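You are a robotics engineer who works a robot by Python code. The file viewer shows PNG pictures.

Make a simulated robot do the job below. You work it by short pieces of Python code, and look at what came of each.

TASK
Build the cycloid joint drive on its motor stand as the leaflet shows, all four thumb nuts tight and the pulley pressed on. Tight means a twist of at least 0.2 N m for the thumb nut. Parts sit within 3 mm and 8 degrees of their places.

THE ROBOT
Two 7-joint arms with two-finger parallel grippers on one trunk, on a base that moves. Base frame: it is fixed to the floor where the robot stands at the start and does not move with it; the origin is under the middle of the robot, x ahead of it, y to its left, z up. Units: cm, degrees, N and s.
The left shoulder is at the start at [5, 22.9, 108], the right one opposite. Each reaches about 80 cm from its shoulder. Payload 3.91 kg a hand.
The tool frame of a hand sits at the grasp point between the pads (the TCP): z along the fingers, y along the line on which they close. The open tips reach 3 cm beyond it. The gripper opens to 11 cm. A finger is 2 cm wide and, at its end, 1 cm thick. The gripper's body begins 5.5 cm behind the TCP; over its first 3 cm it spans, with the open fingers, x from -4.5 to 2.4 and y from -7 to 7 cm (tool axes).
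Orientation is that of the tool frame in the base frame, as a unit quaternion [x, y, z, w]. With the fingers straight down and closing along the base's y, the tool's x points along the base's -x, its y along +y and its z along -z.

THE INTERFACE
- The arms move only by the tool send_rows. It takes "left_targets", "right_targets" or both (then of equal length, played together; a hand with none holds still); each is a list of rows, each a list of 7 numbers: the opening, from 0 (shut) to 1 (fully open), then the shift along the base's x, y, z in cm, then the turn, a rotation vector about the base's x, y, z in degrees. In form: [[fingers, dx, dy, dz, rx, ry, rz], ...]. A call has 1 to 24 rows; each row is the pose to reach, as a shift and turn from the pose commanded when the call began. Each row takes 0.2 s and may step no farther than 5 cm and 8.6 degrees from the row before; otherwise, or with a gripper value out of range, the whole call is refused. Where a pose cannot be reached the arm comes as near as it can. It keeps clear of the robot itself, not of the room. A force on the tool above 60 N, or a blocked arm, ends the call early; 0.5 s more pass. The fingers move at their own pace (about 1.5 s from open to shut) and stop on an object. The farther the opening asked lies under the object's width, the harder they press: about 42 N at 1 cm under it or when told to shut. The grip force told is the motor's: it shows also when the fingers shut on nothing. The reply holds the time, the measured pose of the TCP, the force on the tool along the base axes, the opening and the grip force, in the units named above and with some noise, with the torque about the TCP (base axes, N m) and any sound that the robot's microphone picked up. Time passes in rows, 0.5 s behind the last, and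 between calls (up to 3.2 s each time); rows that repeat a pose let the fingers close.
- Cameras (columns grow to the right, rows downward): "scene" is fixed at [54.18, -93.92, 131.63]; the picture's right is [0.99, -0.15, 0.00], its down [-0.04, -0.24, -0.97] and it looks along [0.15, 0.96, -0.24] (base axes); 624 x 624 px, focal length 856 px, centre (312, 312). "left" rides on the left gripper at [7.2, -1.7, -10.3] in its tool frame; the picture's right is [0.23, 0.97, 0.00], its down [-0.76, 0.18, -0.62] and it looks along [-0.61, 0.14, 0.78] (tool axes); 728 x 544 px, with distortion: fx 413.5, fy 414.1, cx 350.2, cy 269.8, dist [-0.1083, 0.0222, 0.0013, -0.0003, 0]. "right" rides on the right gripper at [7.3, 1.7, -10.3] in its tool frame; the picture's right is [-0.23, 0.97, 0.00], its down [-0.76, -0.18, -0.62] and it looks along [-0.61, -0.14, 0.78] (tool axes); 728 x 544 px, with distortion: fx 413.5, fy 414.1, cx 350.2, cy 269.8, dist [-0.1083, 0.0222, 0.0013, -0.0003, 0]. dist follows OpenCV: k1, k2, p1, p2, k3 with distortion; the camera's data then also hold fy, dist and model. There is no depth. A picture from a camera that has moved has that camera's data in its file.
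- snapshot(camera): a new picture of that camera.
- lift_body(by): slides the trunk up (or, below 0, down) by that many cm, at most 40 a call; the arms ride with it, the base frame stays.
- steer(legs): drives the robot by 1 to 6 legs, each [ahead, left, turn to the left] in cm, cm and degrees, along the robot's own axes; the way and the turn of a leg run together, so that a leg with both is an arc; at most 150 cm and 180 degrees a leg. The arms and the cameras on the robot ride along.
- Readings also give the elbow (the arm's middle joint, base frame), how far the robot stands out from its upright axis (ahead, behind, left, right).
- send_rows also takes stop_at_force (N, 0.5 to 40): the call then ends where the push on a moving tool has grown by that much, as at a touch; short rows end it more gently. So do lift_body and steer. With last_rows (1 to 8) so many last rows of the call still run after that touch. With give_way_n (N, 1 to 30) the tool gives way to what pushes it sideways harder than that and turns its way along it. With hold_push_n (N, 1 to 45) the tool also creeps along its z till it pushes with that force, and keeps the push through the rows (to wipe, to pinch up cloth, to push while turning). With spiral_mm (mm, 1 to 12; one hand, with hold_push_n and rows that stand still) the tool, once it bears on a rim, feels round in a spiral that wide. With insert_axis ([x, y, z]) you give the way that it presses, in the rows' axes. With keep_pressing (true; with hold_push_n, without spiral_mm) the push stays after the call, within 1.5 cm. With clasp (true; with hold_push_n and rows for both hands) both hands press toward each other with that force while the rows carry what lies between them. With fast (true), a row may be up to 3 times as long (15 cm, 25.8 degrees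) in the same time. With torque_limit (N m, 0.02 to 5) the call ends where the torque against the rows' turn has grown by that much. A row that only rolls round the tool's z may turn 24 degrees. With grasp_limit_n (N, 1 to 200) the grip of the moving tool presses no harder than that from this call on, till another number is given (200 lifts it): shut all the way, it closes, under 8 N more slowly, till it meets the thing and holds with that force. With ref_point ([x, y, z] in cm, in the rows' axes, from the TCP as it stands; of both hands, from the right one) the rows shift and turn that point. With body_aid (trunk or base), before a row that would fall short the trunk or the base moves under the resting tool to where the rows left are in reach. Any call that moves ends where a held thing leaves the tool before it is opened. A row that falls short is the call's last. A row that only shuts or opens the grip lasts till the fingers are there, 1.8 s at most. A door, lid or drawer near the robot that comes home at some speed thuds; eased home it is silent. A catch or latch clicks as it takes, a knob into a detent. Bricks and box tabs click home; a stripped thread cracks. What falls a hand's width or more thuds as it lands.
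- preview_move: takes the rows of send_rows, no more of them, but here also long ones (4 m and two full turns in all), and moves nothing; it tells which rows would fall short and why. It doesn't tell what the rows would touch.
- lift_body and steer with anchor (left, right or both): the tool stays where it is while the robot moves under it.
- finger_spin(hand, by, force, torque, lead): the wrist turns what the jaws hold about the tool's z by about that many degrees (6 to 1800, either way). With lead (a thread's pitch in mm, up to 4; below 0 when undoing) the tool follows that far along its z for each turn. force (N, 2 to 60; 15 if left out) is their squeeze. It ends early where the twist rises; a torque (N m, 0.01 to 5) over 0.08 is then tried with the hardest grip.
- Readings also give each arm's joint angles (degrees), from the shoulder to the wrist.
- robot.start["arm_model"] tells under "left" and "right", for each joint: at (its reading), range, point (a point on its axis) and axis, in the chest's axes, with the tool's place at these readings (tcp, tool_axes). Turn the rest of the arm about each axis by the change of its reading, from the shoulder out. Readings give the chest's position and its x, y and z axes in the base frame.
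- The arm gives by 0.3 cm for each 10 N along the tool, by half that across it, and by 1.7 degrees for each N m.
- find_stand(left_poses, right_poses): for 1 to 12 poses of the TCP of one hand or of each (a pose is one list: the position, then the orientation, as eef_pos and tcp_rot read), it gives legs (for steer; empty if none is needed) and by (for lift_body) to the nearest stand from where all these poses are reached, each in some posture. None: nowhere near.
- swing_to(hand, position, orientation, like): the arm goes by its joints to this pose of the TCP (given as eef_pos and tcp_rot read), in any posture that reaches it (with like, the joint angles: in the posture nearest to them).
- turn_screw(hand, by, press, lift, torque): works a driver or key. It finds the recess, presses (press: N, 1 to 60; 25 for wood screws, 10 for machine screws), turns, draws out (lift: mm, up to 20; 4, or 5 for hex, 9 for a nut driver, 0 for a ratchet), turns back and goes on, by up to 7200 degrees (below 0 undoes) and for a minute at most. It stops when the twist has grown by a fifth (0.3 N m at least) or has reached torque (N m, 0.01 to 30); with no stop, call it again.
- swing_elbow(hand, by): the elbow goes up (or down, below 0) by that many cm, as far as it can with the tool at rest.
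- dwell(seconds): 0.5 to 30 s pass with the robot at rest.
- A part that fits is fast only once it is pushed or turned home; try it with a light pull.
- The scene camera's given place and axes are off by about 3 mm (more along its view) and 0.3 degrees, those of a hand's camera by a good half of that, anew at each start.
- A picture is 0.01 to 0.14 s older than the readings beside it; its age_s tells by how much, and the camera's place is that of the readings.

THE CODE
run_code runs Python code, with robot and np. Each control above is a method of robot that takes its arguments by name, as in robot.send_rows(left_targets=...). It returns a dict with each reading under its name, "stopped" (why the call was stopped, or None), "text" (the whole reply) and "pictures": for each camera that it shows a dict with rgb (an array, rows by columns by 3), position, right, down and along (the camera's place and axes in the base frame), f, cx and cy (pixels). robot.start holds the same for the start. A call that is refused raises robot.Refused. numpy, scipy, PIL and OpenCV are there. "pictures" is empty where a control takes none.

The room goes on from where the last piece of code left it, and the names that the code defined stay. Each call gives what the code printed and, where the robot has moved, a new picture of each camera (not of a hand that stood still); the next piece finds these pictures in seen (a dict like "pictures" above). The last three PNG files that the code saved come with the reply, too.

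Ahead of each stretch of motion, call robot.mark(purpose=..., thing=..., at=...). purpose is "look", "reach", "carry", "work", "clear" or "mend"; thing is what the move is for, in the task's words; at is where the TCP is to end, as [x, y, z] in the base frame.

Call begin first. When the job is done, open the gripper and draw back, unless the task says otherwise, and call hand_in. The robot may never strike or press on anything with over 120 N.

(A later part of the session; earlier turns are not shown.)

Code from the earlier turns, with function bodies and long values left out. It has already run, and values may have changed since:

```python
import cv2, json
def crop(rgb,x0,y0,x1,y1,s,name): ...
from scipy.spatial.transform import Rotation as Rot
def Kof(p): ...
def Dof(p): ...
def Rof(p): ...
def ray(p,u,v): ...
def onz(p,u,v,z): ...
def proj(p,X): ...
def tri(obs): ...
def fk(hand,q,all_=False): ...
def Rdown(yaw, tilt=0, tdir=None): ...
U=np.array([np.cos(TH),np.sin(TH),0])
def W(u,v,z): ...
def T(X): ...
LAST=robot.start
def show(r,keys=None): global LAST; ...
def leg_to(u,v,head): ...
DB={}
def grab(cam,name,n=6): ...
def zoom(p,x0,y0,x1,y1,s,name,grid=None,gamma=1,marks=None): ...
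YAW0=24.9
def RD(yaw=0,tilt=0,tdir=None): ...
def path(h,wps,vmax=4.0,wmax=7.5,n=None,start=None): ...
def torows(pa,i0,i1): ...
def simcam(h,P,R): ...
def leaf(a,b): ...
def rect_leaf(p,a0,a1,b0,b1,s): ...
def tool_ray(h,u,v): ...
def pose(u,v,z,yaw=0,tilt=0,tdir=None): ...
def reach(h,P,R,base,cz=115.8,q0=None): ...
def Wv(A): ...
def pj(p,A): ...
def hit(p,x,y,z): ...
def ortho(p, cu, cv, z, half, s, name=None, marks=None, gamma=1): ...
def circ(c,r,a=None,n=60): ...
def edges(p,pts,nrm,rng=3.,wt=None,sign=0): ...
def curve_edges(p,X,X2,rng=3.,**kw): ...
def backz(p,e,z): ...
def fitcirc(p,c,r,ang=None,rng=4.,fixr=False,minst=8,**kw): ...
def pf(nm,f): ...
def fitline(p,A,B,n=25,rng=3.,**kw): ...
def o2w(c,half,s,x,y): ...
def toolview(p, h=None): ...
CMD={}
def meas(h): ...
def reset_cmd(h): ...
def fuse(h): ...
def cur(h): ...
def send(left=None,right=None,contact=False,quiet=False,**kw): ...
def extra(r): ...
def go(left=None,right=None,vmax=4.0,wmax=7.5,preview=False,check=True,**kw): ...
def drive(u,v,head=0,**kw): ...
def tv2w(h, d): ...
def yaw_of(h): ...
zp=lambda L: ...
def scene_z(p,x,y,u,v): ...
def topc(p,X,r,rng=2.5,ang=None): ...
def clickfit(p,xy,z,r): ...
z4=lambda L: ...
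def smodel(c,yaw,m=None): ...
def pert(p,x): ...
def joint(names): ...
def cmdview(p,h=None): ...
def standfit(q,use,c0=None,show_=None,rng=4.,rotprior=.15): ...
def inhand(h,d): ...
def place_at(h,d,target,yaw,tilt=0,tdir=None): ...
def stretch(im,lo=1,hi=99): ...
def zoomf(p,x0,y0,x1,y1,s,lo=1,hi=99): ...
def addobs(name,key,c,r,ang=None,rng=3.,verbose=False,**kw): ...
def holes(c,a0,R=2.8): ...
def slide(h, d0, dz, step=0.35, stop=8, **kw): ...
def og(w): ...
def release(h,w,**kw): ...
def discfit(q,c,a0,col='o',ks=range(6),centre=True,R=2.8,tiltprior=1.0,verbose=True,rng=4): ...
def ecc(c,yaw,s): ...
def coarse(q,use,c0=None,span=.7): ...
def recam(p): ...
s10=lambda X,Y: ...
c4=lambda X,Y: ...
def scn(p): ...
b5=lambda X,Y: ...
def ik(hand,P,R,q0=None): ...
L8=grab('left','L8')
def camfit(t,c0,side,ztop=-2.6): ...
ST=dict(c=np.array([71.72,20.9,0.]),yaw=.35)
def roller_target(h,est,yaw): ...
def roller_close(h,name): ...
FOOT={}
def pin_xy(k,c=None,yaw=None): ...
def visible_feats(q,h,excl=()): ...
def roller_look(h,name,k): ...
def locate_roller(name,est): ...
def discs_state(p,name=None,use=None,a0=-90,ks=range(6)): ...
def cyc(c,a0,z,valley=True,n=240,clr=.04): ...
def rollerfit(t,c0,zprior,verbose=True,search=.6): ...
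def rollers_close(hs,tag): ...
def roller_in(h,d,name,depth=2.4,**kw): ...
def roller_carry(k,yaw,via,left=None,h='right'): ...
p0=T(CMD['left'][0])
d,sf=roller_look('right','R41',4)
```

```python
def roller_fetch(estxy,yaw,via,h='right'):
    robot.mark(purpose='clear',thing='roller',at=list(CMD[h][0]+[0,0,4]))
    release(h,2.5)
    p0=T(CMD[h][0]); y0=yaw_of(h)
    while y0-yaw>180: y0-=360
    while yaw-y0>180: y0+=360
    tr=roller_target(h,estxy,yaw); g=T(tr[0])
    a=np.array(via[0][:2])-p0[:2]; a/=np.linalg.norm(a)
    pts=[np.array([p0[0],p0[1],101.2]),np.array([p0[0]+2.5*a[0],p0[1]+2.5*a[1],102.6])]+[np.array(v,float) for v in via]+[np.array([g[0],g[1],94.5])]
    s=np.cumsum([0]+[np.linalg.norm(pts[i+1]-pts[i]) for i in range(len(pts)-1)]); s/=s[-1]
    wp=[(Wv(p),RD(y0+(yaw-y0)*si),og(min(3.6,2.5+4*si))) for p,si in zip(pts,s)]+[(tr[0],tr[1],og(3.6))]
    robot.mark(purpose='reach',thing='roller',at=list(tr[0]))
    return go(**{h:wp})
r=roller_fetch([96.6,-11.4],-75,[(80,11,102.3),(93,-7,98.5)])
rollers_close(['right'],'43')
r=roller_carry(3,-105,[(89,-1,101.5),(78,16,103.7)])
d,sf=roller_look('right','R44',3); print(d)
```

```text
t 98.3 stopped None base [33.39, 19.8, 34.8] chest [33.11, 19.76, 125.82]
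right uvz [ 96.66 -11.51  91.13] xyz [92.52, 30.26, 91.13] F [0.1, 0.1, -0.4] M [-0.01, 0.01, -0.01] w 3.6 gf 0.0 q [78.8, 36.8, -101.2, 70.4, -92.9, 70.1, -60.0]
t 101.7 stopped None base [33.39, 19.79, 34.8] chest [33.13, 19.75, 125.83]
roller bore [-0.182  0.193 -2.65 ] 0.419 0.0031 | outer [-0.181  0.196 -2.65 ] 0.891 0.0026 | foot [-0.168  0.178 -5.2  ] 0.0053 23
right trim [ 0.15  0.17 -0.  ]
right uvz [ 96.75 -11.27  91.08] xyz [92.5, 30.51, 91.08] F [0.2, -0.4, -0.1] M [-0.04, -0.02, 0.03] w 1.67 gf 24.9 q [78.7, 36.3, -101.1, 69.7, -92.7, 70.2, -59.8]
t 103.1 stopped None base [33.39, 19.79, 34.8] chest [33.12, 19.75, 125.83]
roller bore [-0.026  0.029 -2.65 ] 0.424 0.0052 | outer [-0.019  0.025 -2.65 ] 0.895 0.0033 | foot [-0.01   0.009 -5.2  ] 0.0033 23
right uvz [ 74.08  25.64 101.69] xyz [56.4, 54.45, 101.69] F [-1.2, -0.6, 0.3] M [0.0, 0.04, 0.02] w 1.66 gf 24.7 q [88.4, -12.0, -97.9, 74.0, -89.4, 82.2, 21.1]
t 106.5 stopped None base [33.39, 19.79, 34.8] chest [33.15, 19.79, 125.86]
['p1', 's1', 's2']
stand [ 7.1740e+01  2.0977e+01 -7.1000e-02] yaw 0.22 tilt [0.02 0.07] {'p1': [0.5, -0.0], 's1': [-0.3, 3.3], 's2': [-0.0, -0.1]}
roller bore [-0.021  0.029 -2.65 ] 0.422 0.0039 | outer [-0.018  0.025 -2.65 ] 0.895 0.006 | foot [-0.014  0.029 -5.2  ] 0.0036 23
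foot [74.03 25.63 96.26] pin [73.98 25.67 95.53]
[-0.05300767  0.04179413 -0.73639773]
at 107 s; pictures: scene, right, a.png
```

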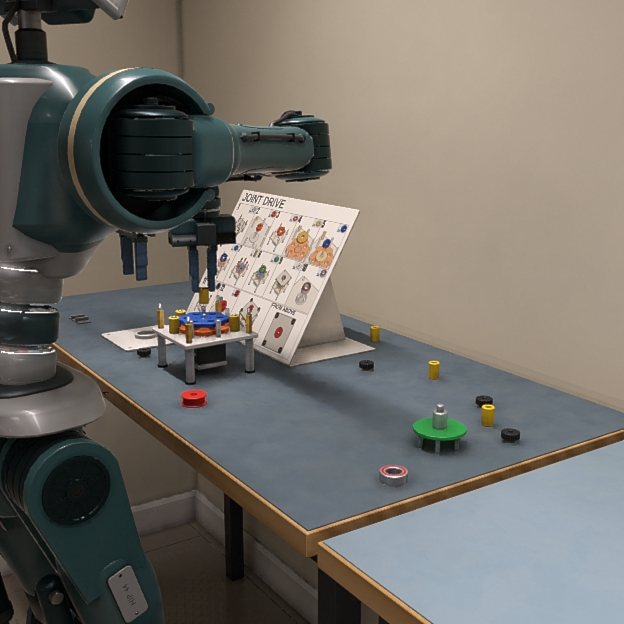

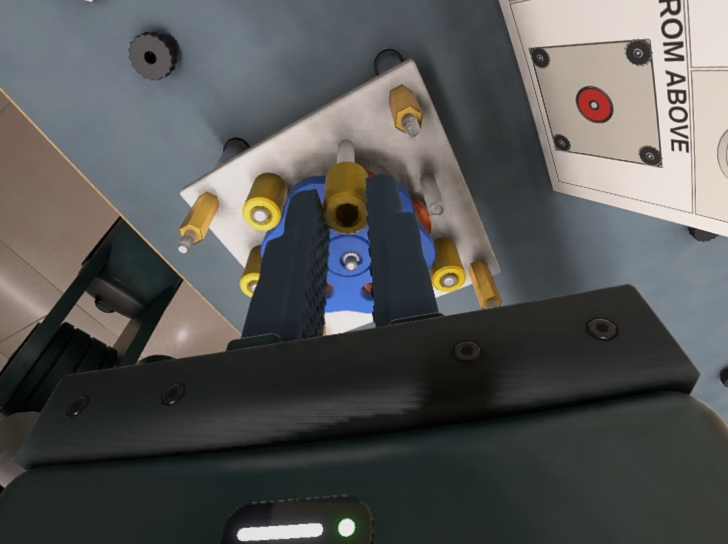

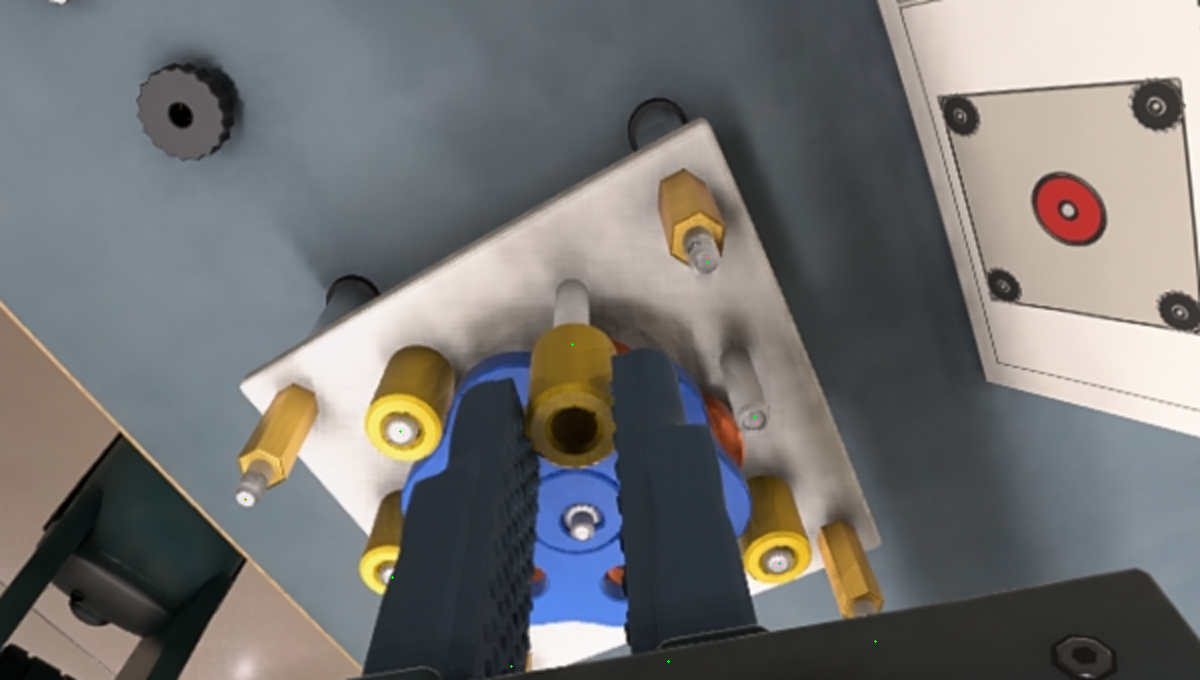

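```python
def visible_feats(q,h,excl=()):
    M=smodel(ST['c'],ST['yaw']); out=[]
    polyR=[np.array([[288,188],[322,188],[330,345],[236,352],[258,238],[278,232]]),np.array([[366,172],[400,172],[418,208],[444,320],[370,330]])]
    polyL=[np.array([[298,166],[336,168],[330,330],[258,305],[280,205]]),np.array([[372,180],[408,184],[440,235],[466,345],[370,335]])]
    for k,X in M.items():
        if k in excl: continue
        x_,y_=pj(q,X)[0]; lim=(385-.165*x_ if h=='right' else 265+.155*x_)
        if not(14<x_<714 and 12<y_<lim-12): continue
        if 318<x_<378 and 150<y_<245: continue
        if any(cv2.pointPolygonTest(pl.astype(np.float32),(float(x_),float(y_)),True)>-7 for pl in (polyR if h=='right' else polyL)): continue
        out.append(k)
    return out
q=cmdview(DB['R44']); sf=standfit(q,['p1','p4','s2','p2'],sf['c']); d=sf['M']['p3']-inhand('right',FOOT['right']); print(d)
z0=LAST['right_eef_pos'][2]
r=roller_in('right',d,'R45',give_way_n=2)
assert not r['stopped'] and abs(LAST['right_force'][2])<4
r=roller_fetch([93.9,-24.85],-100,[(81,8,102.3),(91,-18,99)])
rollers_close(['right'],'46')
r=roller_carry(2,-130,[(88,-11,101),(80,10,103.7)])
d,sf=roller_look('right','R47',2); print(d)
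```

```text
stand [71.707 20.96  -0.109] yaw 0.32 tilt [-0.03 -0.01] {'p1': [-0.1, -0.1], 'p4': [0.0, -0.2], 's2': [-0.0, 0.1], 'p2': [0.0, 0.2]}
[-0.09440593  0.02955049 -0.77522552]
right uvz [74.07 25.63 98.56] xyz [56.39, 54.43, 98.56] F [0.2, 2.1, 0.5] M [0.08, -0.01, 0.01] w 1.66 gf 23.9 q [85.4, -12.5, -100.5, 72.9, -91.7, 79.3, 20.9]
t 108.7 stopped None base [33.39, 19.79, 34.8] chest [33.15, 19.81, 125.86]
went [ 0.07  0.01 -3.05] of [-0.09  0.03 -3.18] tilt [0.2 0.1 0. ]
t 109.3 stopped None base [33.39, 19.79, 34.8] chest [33.15, 19.78, 125.86]
right uvz [ 93.94 -24.88  91.11] xyz [95.68, 16.98, 91.11] F [-0.3, -0.6, 0.7] M [-0.02, -0.07, 0.01] w 3.51 gf 0.1 q [80.0, 55.8, -104.6, 78.7, -91.2, 66.6, -45.8]
t 113.2 stopped None base [33.39, 19.79, 34.8] chest [33.18, 19.72, 125.9]
roller bore [-0.11   0.157 -2.65 ] 0.42 0.0029 | outer [-0.107  0.155 -2.65 ] 0.899 0.0019 | foot [-0.104  0.146 -5.2  ] 0.0022 23
right trim [ 0.15  0.03 -0.  ]
right uvz [ 93.94 -24.81  91.05] xyz [95.65, 17.05, 91.05] F [0.1, 0.0, 0.2] M [-0.01, 0.02, 0.01] w 1.66 gf 24.3 q [80.0, 55.4, -104.5, 78.2, -91.1, 66.6, -45.9]
t 114.6 stopped None base [33.39, 19.79, 34.8] chest [33.19, 19.72, 125.89]
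roller bore [ 0.049  0.021 -2.65 ] 0.424 0.0041 | outer [ 0.051  0.023 -2.65 ] 0.895 0.005 | foot [ 0.057  0.008 -5.2  ] 0.0027 23
right uvz [ 76.69  22.14 101.56] xyz [60.24, 52.37, 101.56] F [-1.0, 0.9, 0.1] M [0.0, 0.01, 0.01] w 1.66 gf 24.2 q [88.4, -5.0, -97.8, 78.8, -90.3, 82.1, 43.8]
t 118.4 stopped None base [33.39, 19.79, 34.8] chest [33.08, 19.67, 125.77]
['p3', 'p4', 's0', 's1', 's2']
stand [ 7.1883e+01  2.1009e+01 -3.5000e-02] yaw 0.28 tilt [0.03 0.06] {'p3': [0.0, -0.6], 'p4': [-0.0, -0.3], 's0': [-0.0, 0.1], 's1': [-0.0, 0.1], 's2': [0.1, 0.1]}
roller bore [ 0.053  0.024 -2.65 ] 0.418 0.0025 | outer [ 0.044  0.031 -2.65 ] 0.908 0.0097 | foot [ 0.047  0.015 -5.2  ] 0.0024 23
foot [76.75 22.1  96.2 ] pin [76.95 22.19 95.56]
[ 0.19503752  0.09383983 -0.64460795]
at 118 s; pictures: scene, right, b.png, a.png
```

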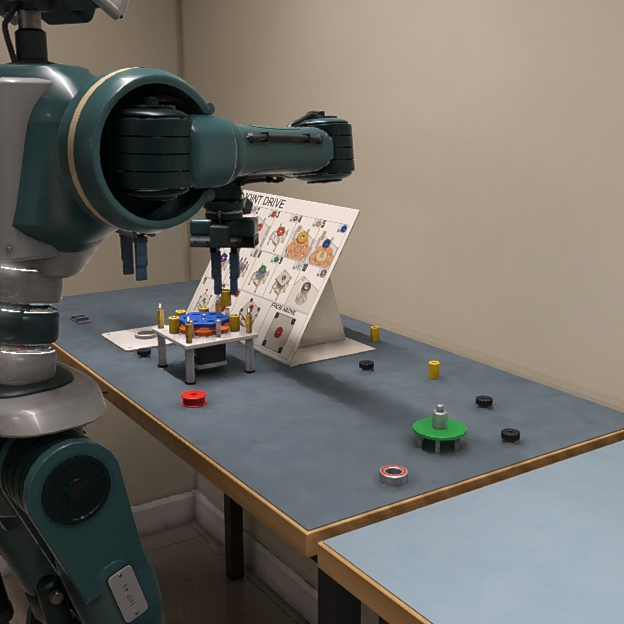

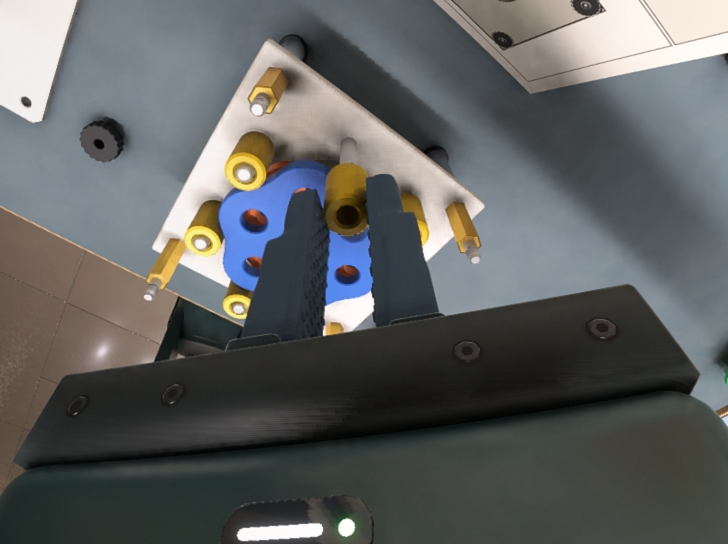

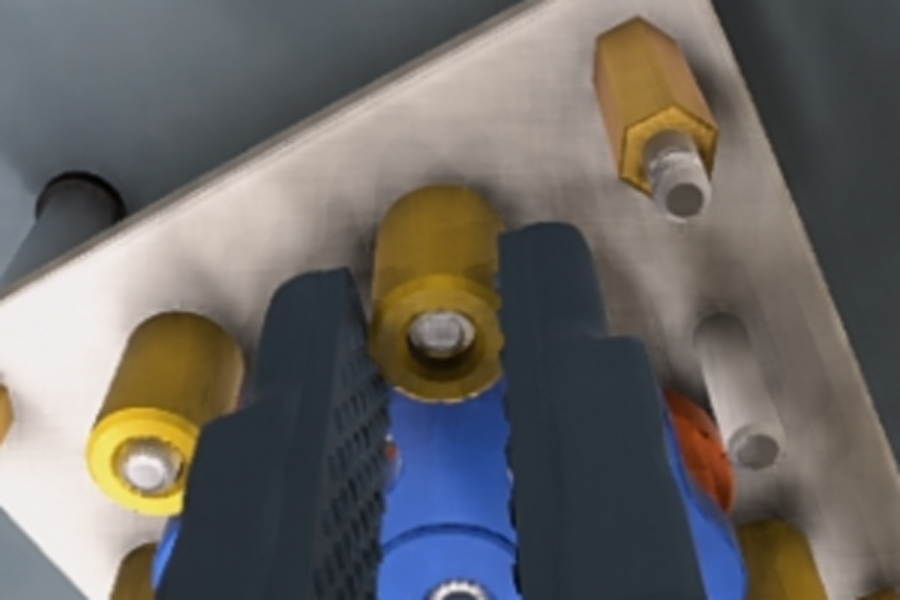

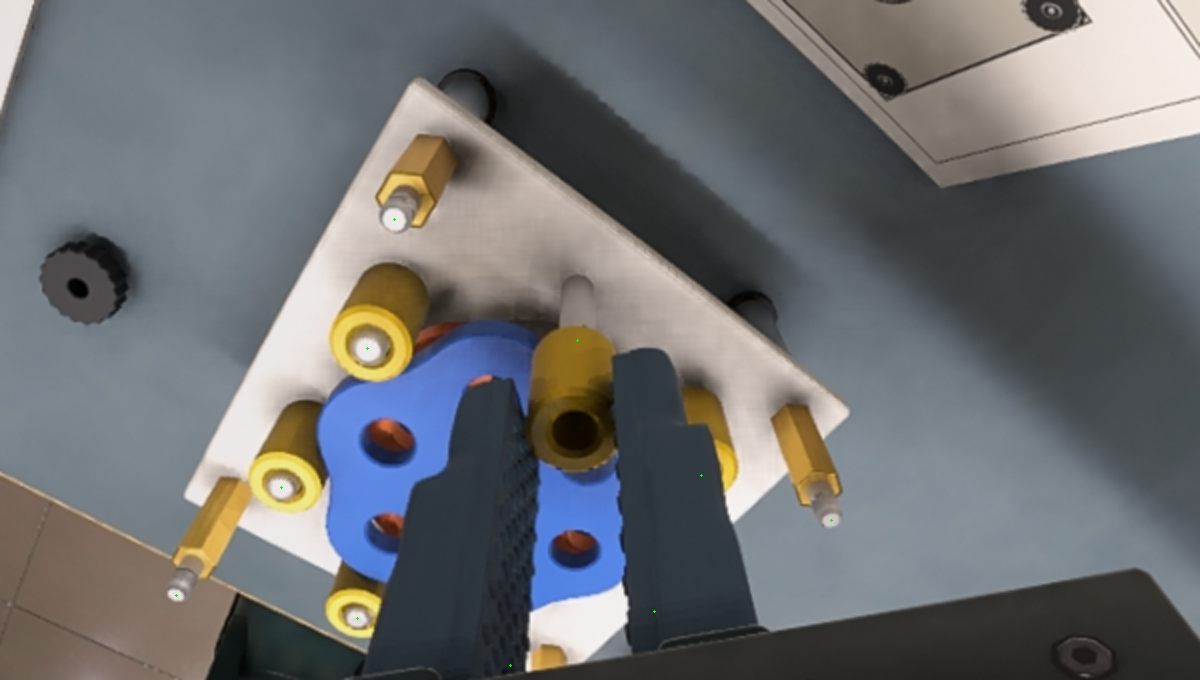

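```python
r=roller_in('right',d,'R48',give_way_n=2)
assert not r['stopped'] and abs(LAST['right_force'][2])<4
r=roller_fetch([101.3,-4.6],-130,[(83,10,102.3),(97,-2.5,98.5)])
rollers_close(['right'],'49')
r=roller_carry(6,-138,[(90,1,101),(74,13,103.7)])
d,sf=roller_look('right','R50',6); print(d)
```

```text
right uvz [76.85 22.26 98.54] xyz [60.33, 52.55, 98.54] F [0.3, -0.1, -0.3] M [-0.02, 0.0, 0.01] w 1.66 gf 24.6 q [85.5, -5.7, -100.1, 76.9, -92.4, 79.5, 42.9]
t 120.7 stopped None base [33.39, 19.79, 34.8] chest [33.07, 19.67, 125.77]
went [ 0.1   0.13 -3.01] of [ 0.2   0.09 -3.04] tilt [ 0.2 -0.1 -0. ]
t 121.2 stopped None base [33.39, 19.79, 34.8] chest [33.07, 19.66, 125.77]
right uvz [101.14  -4.72  91.  ] xyz [93.73, 38.3, 91.0] F [0.4, 0.2, -0.6] M [-0.01, 0.0, 0.01] w 3.58 gf 0.1 q [77.4, 19.3, -98.4, 46.6, -90.3, 72.8, -11.8]
t 124.3 stopped None base [33.39, 19.79, 34.8] chest [33.07, 19.67, 125.77]
roller bore [-0.566  0.146 -2.65 ] 0.435 0.0098 | outer [-0.549  0.147 -2.65 ] 0.896 0.0041 | foot [-0.55   0.134 -5.2  ] 0.002 23
right trim [0.43 0.29 0.  ]
right uvz [101.69  -4.54  91.11] xyz [94.15, 38.7, 91.11] F [-0.1, -0.8, -0.4] M [-0.01, 0.0, 0.0] w 1.69 gf 24.9 q [77.2, 17.6, -98.1, 43.5, -89.9, 73.1, -13.2]
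t 125.8 stopped None base [33.39, 19.79, 34.8] chest [33.07, 19.66, 125.77]
roller bore [-2.40e-02  1.00e-03 -2.65e+00] 0.423 0.0132 | outer [ 2.00e-03  1.80e-02 -2.65e+00] 0.899 0.006 | foot [-0.009  0.015 -5.2  ] 0.0022 23
right uvz [ 67.92  17.69 101.66] xyz [54.16, 44.64, 101.66] F [0.1, 0.6, 0.1] M [0.02, -0.01, -0.02] w 1.69 gf 24.2 q [89.5, 0.3, -98.9, 102.7, -92.5, 81.1, 70.7]
t 129.0 stopped None base [33.39, 19.79, 34.8] chest [33.2, 19.71, 125.68]
['p0', 'p4', 'p5', 's2']
stand [7.1657e+01 2.0875e+01 7.1000e-02] yaw 0.31 tilt [-0.01 -0.02] {'p0': [-0.0, -0.0], 'p4': [0.0, -0.4], 'p5': [-0.1, 0.3], 's2': [0.1, 0.1]}
roller bore [-0.028  0.044 -2.65 ] 0.443 0.0092 | outer [-0.032  0.03  -2.65 ] 0.876 0.0178 | foot [-2.0e-03  1.5e-02 -5.2e+00] 0.0027 23
foot [67.8  17.67 96.25] pin [67.61 17.61 95.67]
[-0.19407482 -0.06049189 -0.57941165]
at 129 s; pictures: scene, right, b.png, a.png
```

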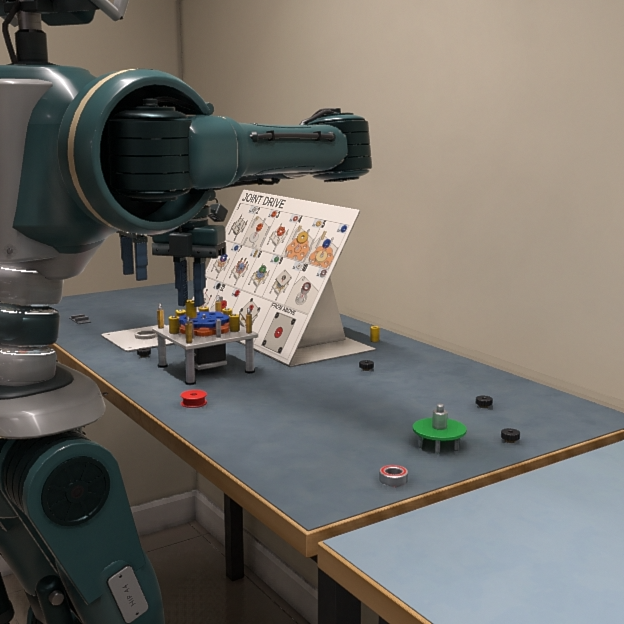

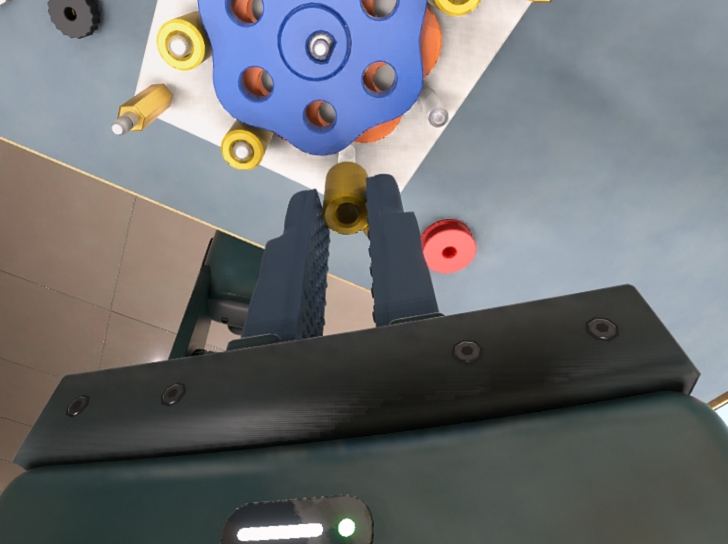

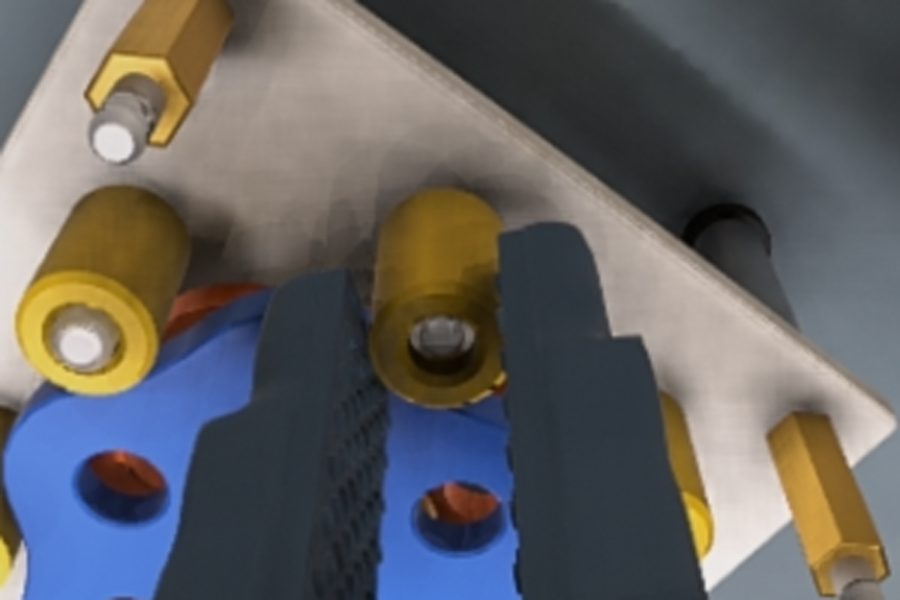

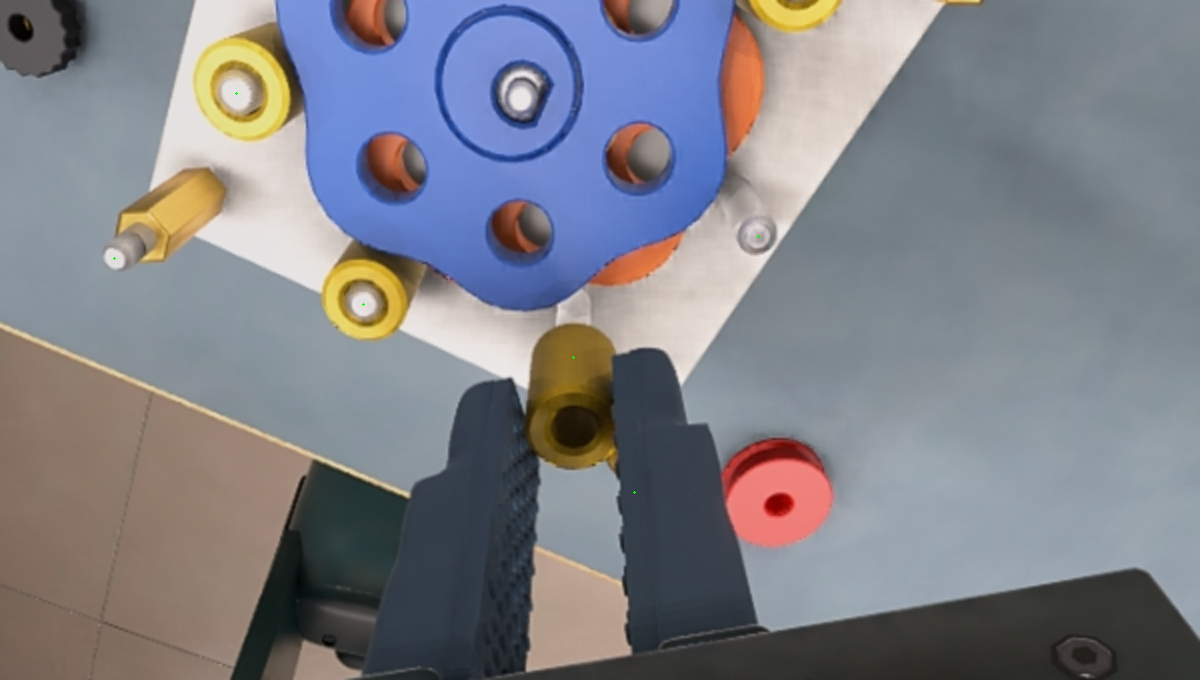

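```python
r=roller_in('right',d,'R51',give_way_n=2)
from scipy.spatial import cKDTree
ob=[]
for b in np.arange(0,31.1,.5):
    for v in np.arange(13.3,54,.7): ob.append([84.5+b*.49,v,85.9+b*.872])
for z in np.arange(85.9,108,.5):
    for u in np.arange(84.6+(z-85.9)*.562,103.2-(z-85.9)*.275,.5): ob.append([u,23.2,z])
OB=cKDTree(Wv(np.array(ob)))
def box(x0,x1,y0,y1,z0,z1,n=5): return np.array([[x,y,z] for x in np.linspace(x0,x1,n) for y in np.linspace(y0,y1,n) for z in np.linspace(z0,z1,3)])
HANDPTS=np.r_[box(-4.5,2.6,-7,7,-11,-5.5,7),box(5,10.5,-1,4.5,-13,-8),box(-1,1,-3.4,3.4,-5.5,3.3),box(2,9,-1,4,-16,-12,3)]
def clearance(h,qq,base,cz):
    Rb=Rot.from_euler('z',base[2]+YAW0,degrees=True).as_matrix(); c=W(base[0],base[1],cz)
    P,R,pts,_=fk(h,qq,True); P=Rb@P+c; R=Rb@R; pts=pts@Rb.T+c
    seg=lambda a,b:a+np.linspace(0,1,14)[:,None]*(b-a)
    out={}
    for nm,(X,r_) in dict(upper=(seg(pts[1],pts[3]),5.5),elbow=(pts[3:4],7.5),fore=(seg(pts[3],pts[5]),4.8),wrist=(seg(pts[5],P-R[:,2]*11),5),hand=(P+HANDPTS@R.T,0)).items():
        out[nm]=round(min(OB.query(X)[0].min(),(113.3-X@U).min())-r_,1)
    out['low']=round(float((P+HANDPTS@R.T)[:,2].min()-85.7),1)
    return out
def tilted_pose(top,tdir,tilt,flip=True,grip=.9):
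    R=RD(tdir-180 if flip else tdir,tilt,tdir)
    return Wv(np.array([top[0],top[1],top[2]-grip]))-R[:,2]*3.3,R
R4=np.array([107.3,19.25,88.5])
for base,cz in [((38.4,4,10),125.7),((38.4,4,10),115),((40,8,15),118),((41,10,20),125.7),((41,12,15),125.7)]:
    for tdir,tilt in [(90,30),(90,45),(70,30),(70,45),(60,50)]:
        P,R=tilted_pose(R4,tdir,tilt); qq,e=reach('right',P,R,base,cz)
        print(base,cz,tdir,tilt,'err',round(e,1),qq.round(0),clearance('right',qq,base,cz) if e<.3 else '')
```

```text
right uvz [67.8  17.7  98.66] xyz [54.05, 44.6, 98.66] F [0.2, 1.9, 1.3] M [0.07, 0.02, -0.01] w 1.69 gf 24.7 q [86.8, 0.1, -101.9, 102.2, -96.0, 78.6, 71.2]
t 131.2 stopped None base [33.39, 19.8, 34.8] chest [33.18, 19.74, 125.68]
went [ 0.03  0.03 -2.94] of [-0.19 -0.06 -2.98] tilt [0.5 0.2 0. ]
(38.4, 4, 10) 125.7 90 30 err 5.3 [ 71. -10. -75.   8. -81.  53. -73.] 
(38.4, 4, 10) 125.7 90 45 err 4.9 [ 69.  -6. -83.   8. -55.  51. -87.] 
(38.4, 4, 10) 125.7 70 30 err 3.0 [ 71. -11. -84.   8. -78.  47. -52.] 
(38.4, 4, 10) 125.7 70 45 err 1.6 [ 68.  -8. -77.   8. -65.  41. -69.] 
(38.4, 4, 10) 125.7 60 50 err 0.0 [ 63.  -4. -69.  19. -78.  32. -56.] {'upper': np.float64(26.0), 'elbow': np.float64(24.0), 'fore': np.float64(5.1), 'wrist': np.float64(4.4), 'hand': np.float64(2.5), 'low': 1.1}
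(38.4, 4, 10) 115 90 30 err 3.5 [ 82. -10. -82.   8. -72.  64. -69.] 
(38.4, 4, 10) 115 90 45 err 2.7 [ 78.  -6. -76.   8. -62.  62. -80.] 
(38.4, 4, 10) 115 70 30 err 1.1 [ 82. -11. -83.   8. -78.  59. -48.] 
(38.4, 4, 10) 115 70 45 err 0.0 [ 74.   2. -73.  29. -80.  49. -47.] {'upper': np.float64(24.8), 'elbow': np.float64(22.8), 'fore': np.float64(6.3), 'wrist': np.float64(4.5), 'hand': np.float64(0.9), 'low': 1.2}
(38.4, 4, 10) 115 60 50 err 0.0 [ 73.  10. -81.  47. -89.  35. -23.] {'upper': np.float64(28.0), 'elbow': np.float64(26.0), 'fore': np.float64(5.1), 'wrist': np.float64(4.5), 'hand': np.float64(2.5), 'low': 1.1}
(40, 8, 15) 118 90 30 err 0.1 [ 79.  -1. -78.   9. -75.  69. -73.] {'upper': np.float64(18.0), 'elbow': np.float64(16.0), 'fore': np.float64(1.4), 'wrist': np.float64(1.1), 'hand': np.float64(-0.9), 'low': 1.4}
(40, 8, 15) 118 90 45 err 0.0 [ 72.   9. -66.  22. -71.  65. -77.] {'upper': np.float64(20.7), 'elbow': np.float64(18.7), 'fore': np.float64(1.2), 'wrist': np.float64(1.0), 'hand': np.float64(-1.0), 'low': 1.2}
(40, 8, 15) 118 70 30 err 0.0 [ 77.  14. -84.  44. -86.  56. -31.] {'upper': np.float64(23.1), 'elbow': np.float64(21.1), 'fore': np.float64(2.8), 'wrist': np.float64(2.7), 'hand': np.float64(0.2), 'low': 1.4}
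(40, 8, 15) 118 70 45 err 0.0 [ 68.  23. -76.  55. -85.  43. -36.] {'upper': np.float64(26.9), 'elbow': np.float64(24.9), 'fore': np.float64(6.3), 'wrist': np.float64(4.5), 'hand': np.float64(0.9), 'low': 1.2}
(40, 8, 15) 118 60 50 err 0.0 [ 71.  28. -87.  65. -93.  28. -13.] {'upper': np.float64(27.8), 'elbow': np.float64(25.8), 'fore': np.float64(5.1), 'wrist': np.float64(4.5), 'hand': np.float64(2.5), 'low': 1.1}
(41, 10, 20) 125.7 90 30 err 0.0 [ 68.  17. -77.  32. -79.  61. -66.] {'upper': np.float64(20.3), 'elbow': np.float64(18.3), 'fore': np.float64(1.2), 'wrist': np.float64(1.0), 'hand': np.float64(-1.0), 'low': 1.4}
(41, 10, 20) 125.7 90 45 err 0.0 [ 61.  20. -63.  32. -72.  59. -80.] {'upper': np.float64(21.8), 'elbow': np.float64(19.8), 'fore': np.float64(1.2), 'wrist': np.float64(1.0), 'hand': np.float64(-1.0), 'low': 1.2}
(41, 10, 20) 125.7 70 30 err 0.0 [ 69.  25. -86.  52. -87.  47. -29.] {'upper': np.float64(23.8), 'elbow': np.float64(21.8), 'fore': np.float64(2.8), 'wrist': np.float64(2.7), 'hand': np.float64(0.2), 'low': 1.4}
(41, 10, 20) 125.7 70 45 err 0.0 [ 59.  31. -74.  59. -84.  36. -41.] {'upper': np.float64(27.0), 'elbow': np.float64(25.0), 'fore': np.float64(6.3), 'wrist': np.float64(4.5), 'hand': np.float64(0.9), 'low': 1.2}
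(41, 10, 20) 125.7 60 50 err 0.0 [ 63.  35. -90.  67. -92.  18. -15.] {'upper': np.float64(26.5), 'elbow': np.float64(24.5), 'fore': np.float64(5.1), 'wrist': np.float64(4.5), 'hand': np.float64(2.5), 'low': 1.1}
(41, 12, 15) 125.7 90 30 err 0.0 [ 70.   5. -77.  15. -76.  64. -76.] {'upper': np.float64(18.4), 'elbow': np.float64(16.4), 'fore': np.float64(1.2), 'wrist': np.float64(1.0), 'hand': np.float64(-1.0), 'low': 1.4}
(41, 12, 15) 125.7 90 45 err 0.0 [ 66.   8. -65.  13. -67.  64. -91.] {'upper': np.float64(19.1), 'elbow': np.float64(17.1), 'fore': np.float64(1.2), 'wrist': np.float64(1.0), 'hand': np.float64(-1.0), 'low': 1.2}
(41, 12, 15) 125.7 70 30 err 0.0 [ 69.  19. -84.  46. -86.  49. -36.] {'upper': np.float64(23.1), 'elbow': np.float64(21.1), 'fore': np.float64(2.6), 'wrist': np.float64(2.7), 'hand': np.float64(0.2), 'low': 1.4}
(41, 12, 15) 125.7 70 45 err 0.0 [ 59.  25. -72.  53. -82.  40. -47.] {'upper': np.float64(26.2), 'elbow': np.float64(24.2), 'fore': np.float64(6.3), 'wrist': np.float64(4.5), 'hand': np.float64(0.9), 'low': 1.2}
(41, 12, 15) 125.7 60 50 err 0.0 [ 60.  30. -82.  62. -89.  24. -27.] {'upper': np.float64(28.5), 'elbow': np.float64(26.5), 'fore': np.float64(5.1), 'wrist': np.float64(4.5), 'hand': np.float64(2.5), 'low': 1.1}
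at 131 s; pictures: scene, right, b.png
```

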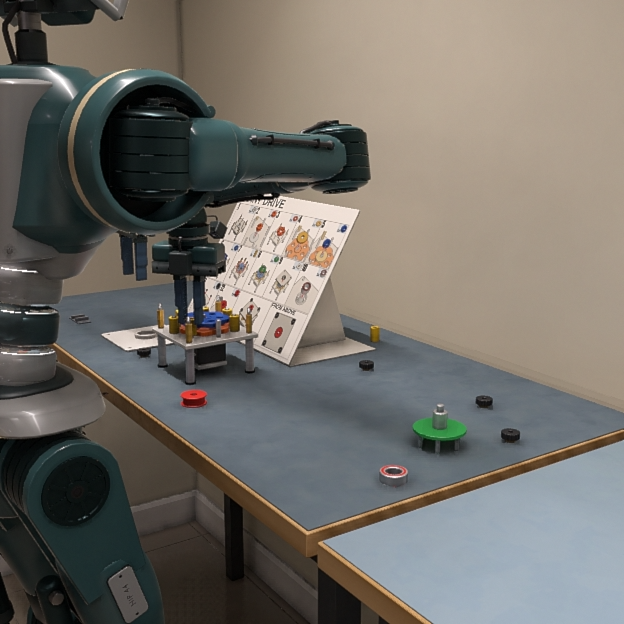

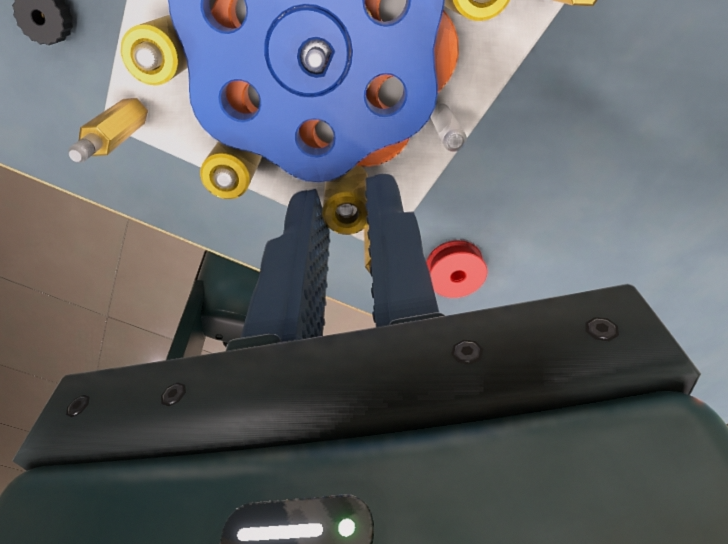

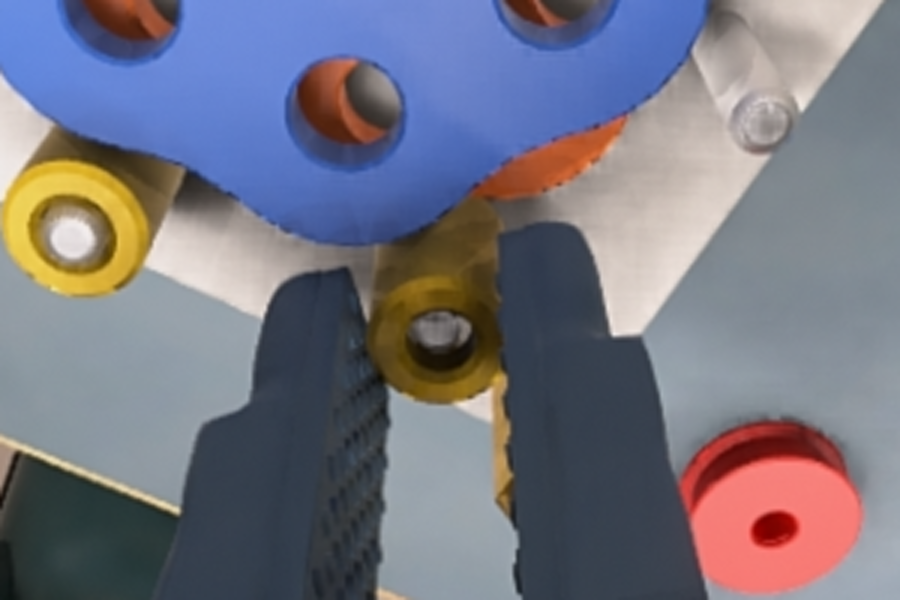

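```python
BASE=(lambda x,y,h:(*T([x,y,0])[:2],h-YAW0))(*LAST['robot x, y, heading']); CZ=125.7; print(BASE)
def tilted_pose(top,tdir,tilt,down=1.1,fwd=.23):
    R=RD(tdir-180,tilt,tdir); f=np.array([np.cos(np.radians(tdir)),np.sin(np.radians(tdir)),0])
    return Wv(np.array([top[0],top[1],top[2]-down])+fwd*f)-R[:,2]*3.3,R
def checkpath(h,wp,start=None,q0=None,every=1):
    pa=path(h,wp,start=start); qq=LAST[h+'_joint angles'] if q0 is None else q0
    for i,(P,R,g) in enumerate(pa):
        qq,e=reach(h,P,R.as_matrix(),BASE,CZ,qq)
        if i%every==0 or i==len(pa)-1: print(i,T(P).round(1),round(e,1),qq.round(0),{k:float(v) for k,v in clearance(h,qq,BASE,CZ).items()})
    return qq
for tdir,tilt in [(55,48),(50,48),(55,52),(45,48)]:
    P,R=tilted_pose(R4,tdir,tilt); qq,e=reach('right',P,R,BASE,CZ); print(tdir,tilt,round(e,1),qq.round(0),{k:float(v) for k,v in clearance('right',qq,BASE,CZ).items()})
TD,TI=54,50
P4,RR4=tilted_pose(R4,TD,TI); p0=T(CMD['right'][0])
wp4=[(W(p0[0],p0[1],101.2),RD(-138),og(2.6)),(W(p0[0]+2,p0[1]-2,102.6),RD(-137),og(3)),(W(83,3,102),RD(-132,18,48),og(3.6)),(W(96,5,98),RD(-126,42,54),og(3.8)),(P4-5*RR4[:,2],RR4,og(3.8))]
checkpath('right',wp4+[(P4,RR4)]); go(right=wp4+[(P4,RR4)],preview=True)
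```

```text
(np.float64(38.62270874186834), np.float64(3.9010856746304823), 9.899999999999999)
55 48 0.0 [ 64.  -2. -78.  25. -85.  28. -37.] {'upper': 26.4, 'elbow': 24.4, 'fore': 3.5, 'wrist': 3.0, 'hand': 2.7, 'low': 1.0}
50 48 0.0 [ 66.   0. -89.  31. -91.  23. -17.] {'upper': 27.0, 'elbow': 25.0, 'fore': 2.3, 'wrist': 1.8, 'hand': 2.6, 'low': 1.0}
55 52 0.0 [ 61.   0. -75.  29. -84.  24. -40.] {'upper': 27.1, 'elbow': 25.1, 'fore': 4.3, 'wrist': 3.6, 'hand': 2.7, 'low': 0.9}
45 48 0.0 [  69.    0. -101.   35.  -99.   19.    7.] {'upper': 27.2, 'elbow': 25.2, 'fore': 1.1, 'wrist': 0.6, 'hand': 2.2, 'low': 1.0}
0 [67.8 17.7 98.7] 0.0 [  87.   -0. -102.  102.  -96.   79.   71.] {'upper': 28.5, 'elbow': 26.5, 'fore': 23.9, 'wrist': 21.2, 'hand': 15.3, 'low': 9.6}
1 [ 67.8  17.7 100.3] 0.0 [  88.   -0. -100.  102.  -94.   80.   71.] {'upper': 28.8, 'elbow': 26.8, 'fore': 24.5, 'wrist': 22.0, 'hand': 16.1, 'low': 11.2}
2 [ 69.4  16.1 102.5] 0.0 [ 91.   4. -98. 104. -91.  82.  68.] {'upper': 29.7, 'elbow': 27.7, 'fore': 24.7, 'wrist': 21.7, 'hand': 15.8, 'low': 13.5}
3 [ 72.3  13.1 102.6] 0.0 [ 91.  11. -99. 109. -95.  80.  64.] {'upper': 29.3, 'elbow': 27.3, 'fore': 23.9, 'wrist': 19.6, 'hand': 14.1, 'low': 13.5}
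4 [ 75.2   9.8 102.5] 0.0 [  92.   20. -100.  113.  -99.   77.   60.] {'upper': 29.5, 'elbow': 27.5, 'fore': 22.7, 'wrist': 18.0, 'hand': 12.3, 'low': 13.4}
5 [ 78.1   6.6 102.3] 0.0 [  92.   28. -101.  116. -103.   73.   54.] {'upper': 30.3, 'elbow': 28.3, 'fore': 21.9, 'wrist': 16.8, 'hand': 11.0, 'low': 13.2}
6 [ 81.3   4.  102.1] 0.0 [  91.   35. -102.  116. -105.   68.   47.] {'upper': 31.5, 'elbow': 29.5, 'fore': 21.5, 'wrist': 16.1, 'hand': 10.6, 'low': 13.0}
7 [ 84.6   2.5 101.8] 0.0 [  90.   40. -102.  114. -109.   62.   40.] {'upper': 32.6, 'elbow': 30.6, 'fore': 21.0, 'wrist': 15.4, 'hand': 10.1, 'low': 12.6}
8 [ 88.9   2.5 100.7] 0.0 [  87.   42. -102.  108. -112.   53.   33.] {'upper': 33.1, 'elbow': 31.1, 'fore': 19.6, 'wrist': 13.6, 'hand': 7.5, 'low': 11.7}
9 [93.2  3.5 99.3] 0.0 [  83.   41. -101.  100. -113.   42.   27.] {'upper': 32.9, 'elbow': 30.9, 'fore': 17.6, 'wrist': 11.4, 'hand': 5.6, 'low': 10.3}
10 [96.3  5.3 97.8] 0.0 [  80.   37. -101.   92. -114.   33.   22.] {'upper': 32.4, 'elbow': 30.4, 'fore': 15.6, 'wrist': 9.4, 'hand': 5.7, 'low': 9.0}
11 [98.9  7.9 96.4] 0.0 [  77.   31. -100.   82. -112.   28.   18.] {'upper': 31.5, 'elbow': 29.5, 'fore': 12.5, 'wrist': 6.7, 'hand': 3.3, 'low': 7.6}
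12 [101.4  11.1  94.7] 0.0 [  75.   24. -100.   70. -108.   24.   12.] {'upper': 30.8, 'elbow': 28.8, 'fore': 9.0, 'wrist': 4.1, 'hand': 1.5, 'low': 6.1}
13 [103.6  14.2  92.8] 0.0 [ 71.  15. -96.  56. -99.  20.  -1.] {'upper': 31.0, 'elbow': 29.0, 'fore': 6.1, 'wrist': 3.1, 'hand': 0.6, 'low': 4.2}
14 [105.4  16.6  90.5] 0.0 [ 65.   5. -87.  38. -88.  23. -23.] {'upper': 28.8, 'elbow': 26.8, 'fore': 4.1, 'wrist': 3.1, 'hand': 3.0, 'low': 1.9}
15 [105.9  17.4  89.5] 0.0 [ 64.  -0. -82.  29. -83.  24. -34.] {'upper': 27.0, 'elbow': 25.0, 'fore': 3.6, 'wrist': 3.1, 'hand': 2.7, 'low': 0.9}
15 rows; every row is in reach
at 131 s; pictures: scene
```

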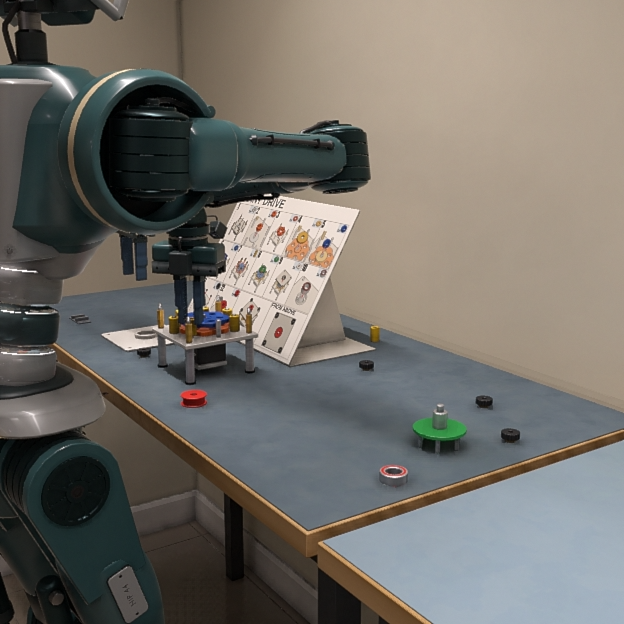

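```python
TD,TI=57,52
P4,RR4=tilted_pose(R4,TD,TI); print(T(P4))
wp4=[(W(p0[0],p0[1],101.2),RD(-138),og(2.6)),(W(p0[0]+2,p0[1]-2,102.6),RD(-137),og(3)),(W(84,1,101.5),RD(-131,20,49),og(3.6)),(W(99,1,95.5),RD(-124,47,56),og(4)),(W(104.4,9,91.8),RR4,og(4)),(W(105.0,14.3,90.8),RR4,og(4))]
checkpath('right',wp4+[(P4-1.5*RR4[:,2],RR4),(P4,RR4)]); go(right=wp4+[(P4,RR4)],preview=True)
```

```text
[106.0089683   17.26198552  89.43168287]
0 [67.8 17.7 98.7] 0.0 [  87.   -0. -102.  102.  -96.   79.   71.] {'upper': 28.5, 'elbow': 26.5, 'fore': 23.9, 'wrist': 21.2, 'hand': 15.3, 'low': 9.6}
1 [ 67.8  17.7 100.2] 0.0 [  88.   -0. -100.  102.  -94.   80.   71.] {'upper': 28.8, 'elbow': 26.8, 'fore': 24.5, 'wrist': 22.0, 'hand': 16.1, 'low': 11.2}
2 [ 69.3  16.2 102.5] 0.0 [ 91.   3. -98. 104. -91.  82.  68.] {'upper': 29.8, 'elbow': 27.8, 'fore': 24.8, 'wrist': 21.8, 'hand': 15.9, 'low': 13.5}
3 [ 71.9  13.3 102.6] 0.0 [ 91.  11. -99. 109. -94.  80.  65.] {'upper': 29.3, 'elbow': 27.3, 'fore': 24.1, 'wrist': 19.9, 'hand': 14.3, 'low': 13.5}
4 [ 74.5  10.1 102.4] 0.0 [  92.   19. -100.  114.  -98.   77.   61.] {'upper': 29.4, 'elbow': 27.4, 'fore': 23.1, 'wrist': 18.3, 'hand': 12.7, 'low': 13.3}
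5 [ 77.2   6.8 102.2] 0.0 [  92.   28. -101.  117. -102.   73.   55.] {'upper': 30.2, 'elbow': 28.2, 'fore': 22.4, 'wrist': 17.4, 'hand': 11.5, 'low': 13.1}
6 [ 80.    3.8 102. ] 0.0 [  91.   35. -102.  118. -106.   69.   49.] {'upper': 31.5, 'elbow': 29.5, 'fore': 22.2, 'wrist': 16.9, 'hand': 11.3, 'low': 12.8}
7 [ 83.    1.5 101.6] 0.0 [  91.   41. -103.  117. -108.   64.   41.] {'upper': 32.8, 'elbow': 30.8, 'fore': 22.1, 'wrist': 16.7, 'hand': 11.6, 'low': 12.5}
8 [ 86.4   0.2 101. ] 0.0 [  89.   46. -103.  114. -110.   57.   34.] {'upper': 34.0, 'elbow': 32.0, 'fore': 21.9, 'wrist': 16.2, 'hand': 10.7, 'low': 11.9}
9 [90.7 -0.5 99.6] 0.0 [  86.   47. -103.  107. -110.   47.   25.] {'upper': 34.6, 'elbow': 32.6, 'fore': 21.3, 'wrist': 15.4, 'hand': 9.8, 'low': 10.6}
10 [94.9 -0.4 97.9] 0.0 [  82.   46. -102.   97. -108.   36.   16.] {'upper': 34.4, 'elbow': 32.4, 'fore': 20.5, 'wrist': 14.7, 'hand': 10.0, 'low': 8.9}
11 [98.1  0.4 96.1] 0.0 [  77.   43. -101.   88. -103.   26.    5.] {'upper': 33.9, 'elbow': 31.9, 'fore': 17.9, 'wrist': 14.2, 'hand': 10.3, 'low': 7.3}
12 [100.2   2.3  94.6] 0.0 [ 74.  38. -99.  80. -96.  21.  -4.] {'upper': 33.2, 'elbow': 31.2, 'fore': 16.1, 'wrist': 12.6, 'hand': 8.5, 'low': 5.9}
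13 [102.5   5.5  93. ] 0.0 [ 70.  31. -95.  69. -89.  20. -15.] {'upper': 32.4, 'elbow': 30.4, 'fore': 14.0, 'wrist': 10.5, 'hand': 6.2, 'low': 4.4}
14 [104.4   9.   91.8] 0.0 [ 66.  22. -89.  57. -83.  21. -27.] {'upper': 32.1, 'elbow': 30.1, 'fore': 12.1, 'wrist': 8.5, 'hand': 4.3, 'low': 3.3}
15 [104.9  12.9  91.1] 0.0 [ 65.  14. -88.  48. -82.  21. -29.] {'upper': 32.0, 'elbow': 30.0, 'fore': 8.4, 'wrist': 5.9, 'hand': 3.5, 'low': 2.5}
16 [105.4  16.4  90.3] 0.0 [ 64.   5. -84.  36. -78.  23. -37.] {'upper': 28.8, 'elbow': 26.8, 'fore': 5.2, 'wrist': 4.0, 'hand': 3.0, 'low': 1.8}
17 [106.   17.3  89.4] 0.0 [ 63.  -1. -78.  25. -74.  25. -49.] {'upper': 26.8, 'elbow': 24.8, 'fore': 4.8, 'wrist': 4.1, 'hand': 2.7, 'low': 0.9}
17 rows; every row is in reach
at 131 s; pictures: scene
```

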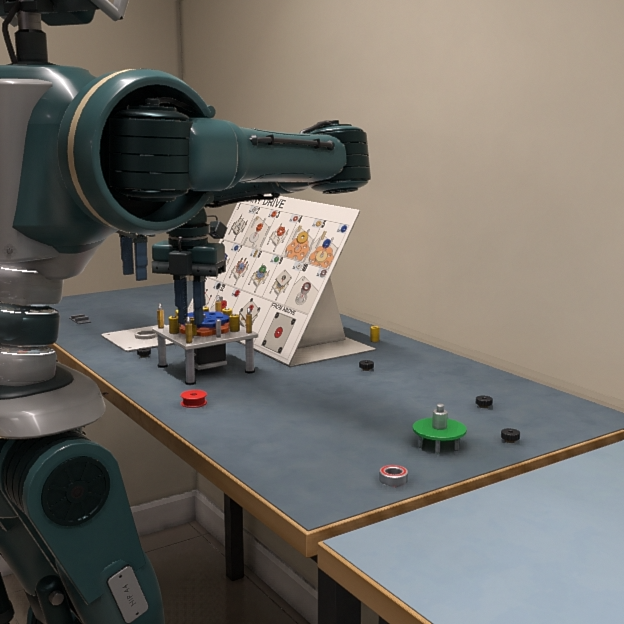

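```python
robot.mark(purpose='clear',thing='roller',at=list(CMD['right'][0]+[0,0,4]))
release('right',2.5)
wp4[-1]=(W(104.8,12,91.2),RR4,og(4))
robot.mark(purpose='reach',thing='roller',at=list(P4))
r=go(right=wp4)
R52=grab('right','R52'); q=cmdview(R52); print(pj(q,R4))
c,fo,fn=rollerfit(q,R4,88.4,search=1.0)
```

```text
t 131.8 stopped None base [33.39, 19.79, 34.8] chest [33.19, 19.7, 125.68]
right uvz [104.62  11.89  91.35] xyz [89.89, 54.83, 91.35] F [-0.2, 0.3, 0.2] M [-0.02, -0.05, 0.02] w 4.05 gf 0.1 q [65.9, 16.9, -89.6, 51.1, -80.9, 20.7, -28.3]
t 135.4 stopped None base [33.39, 19.79, 34.8] chest [33.15, 19.74, 125.73]
[[293.14046772 115.62889725]]
roller bore [107.423  19.466  88.4  ] 0.43 0.0049 | outer [107.419  19.475  88.4  ] 0.908 0.0022 | foot [107.425  19.466  85.85 ] 0.0031 23
at 135 s; pictures: scene, right
```

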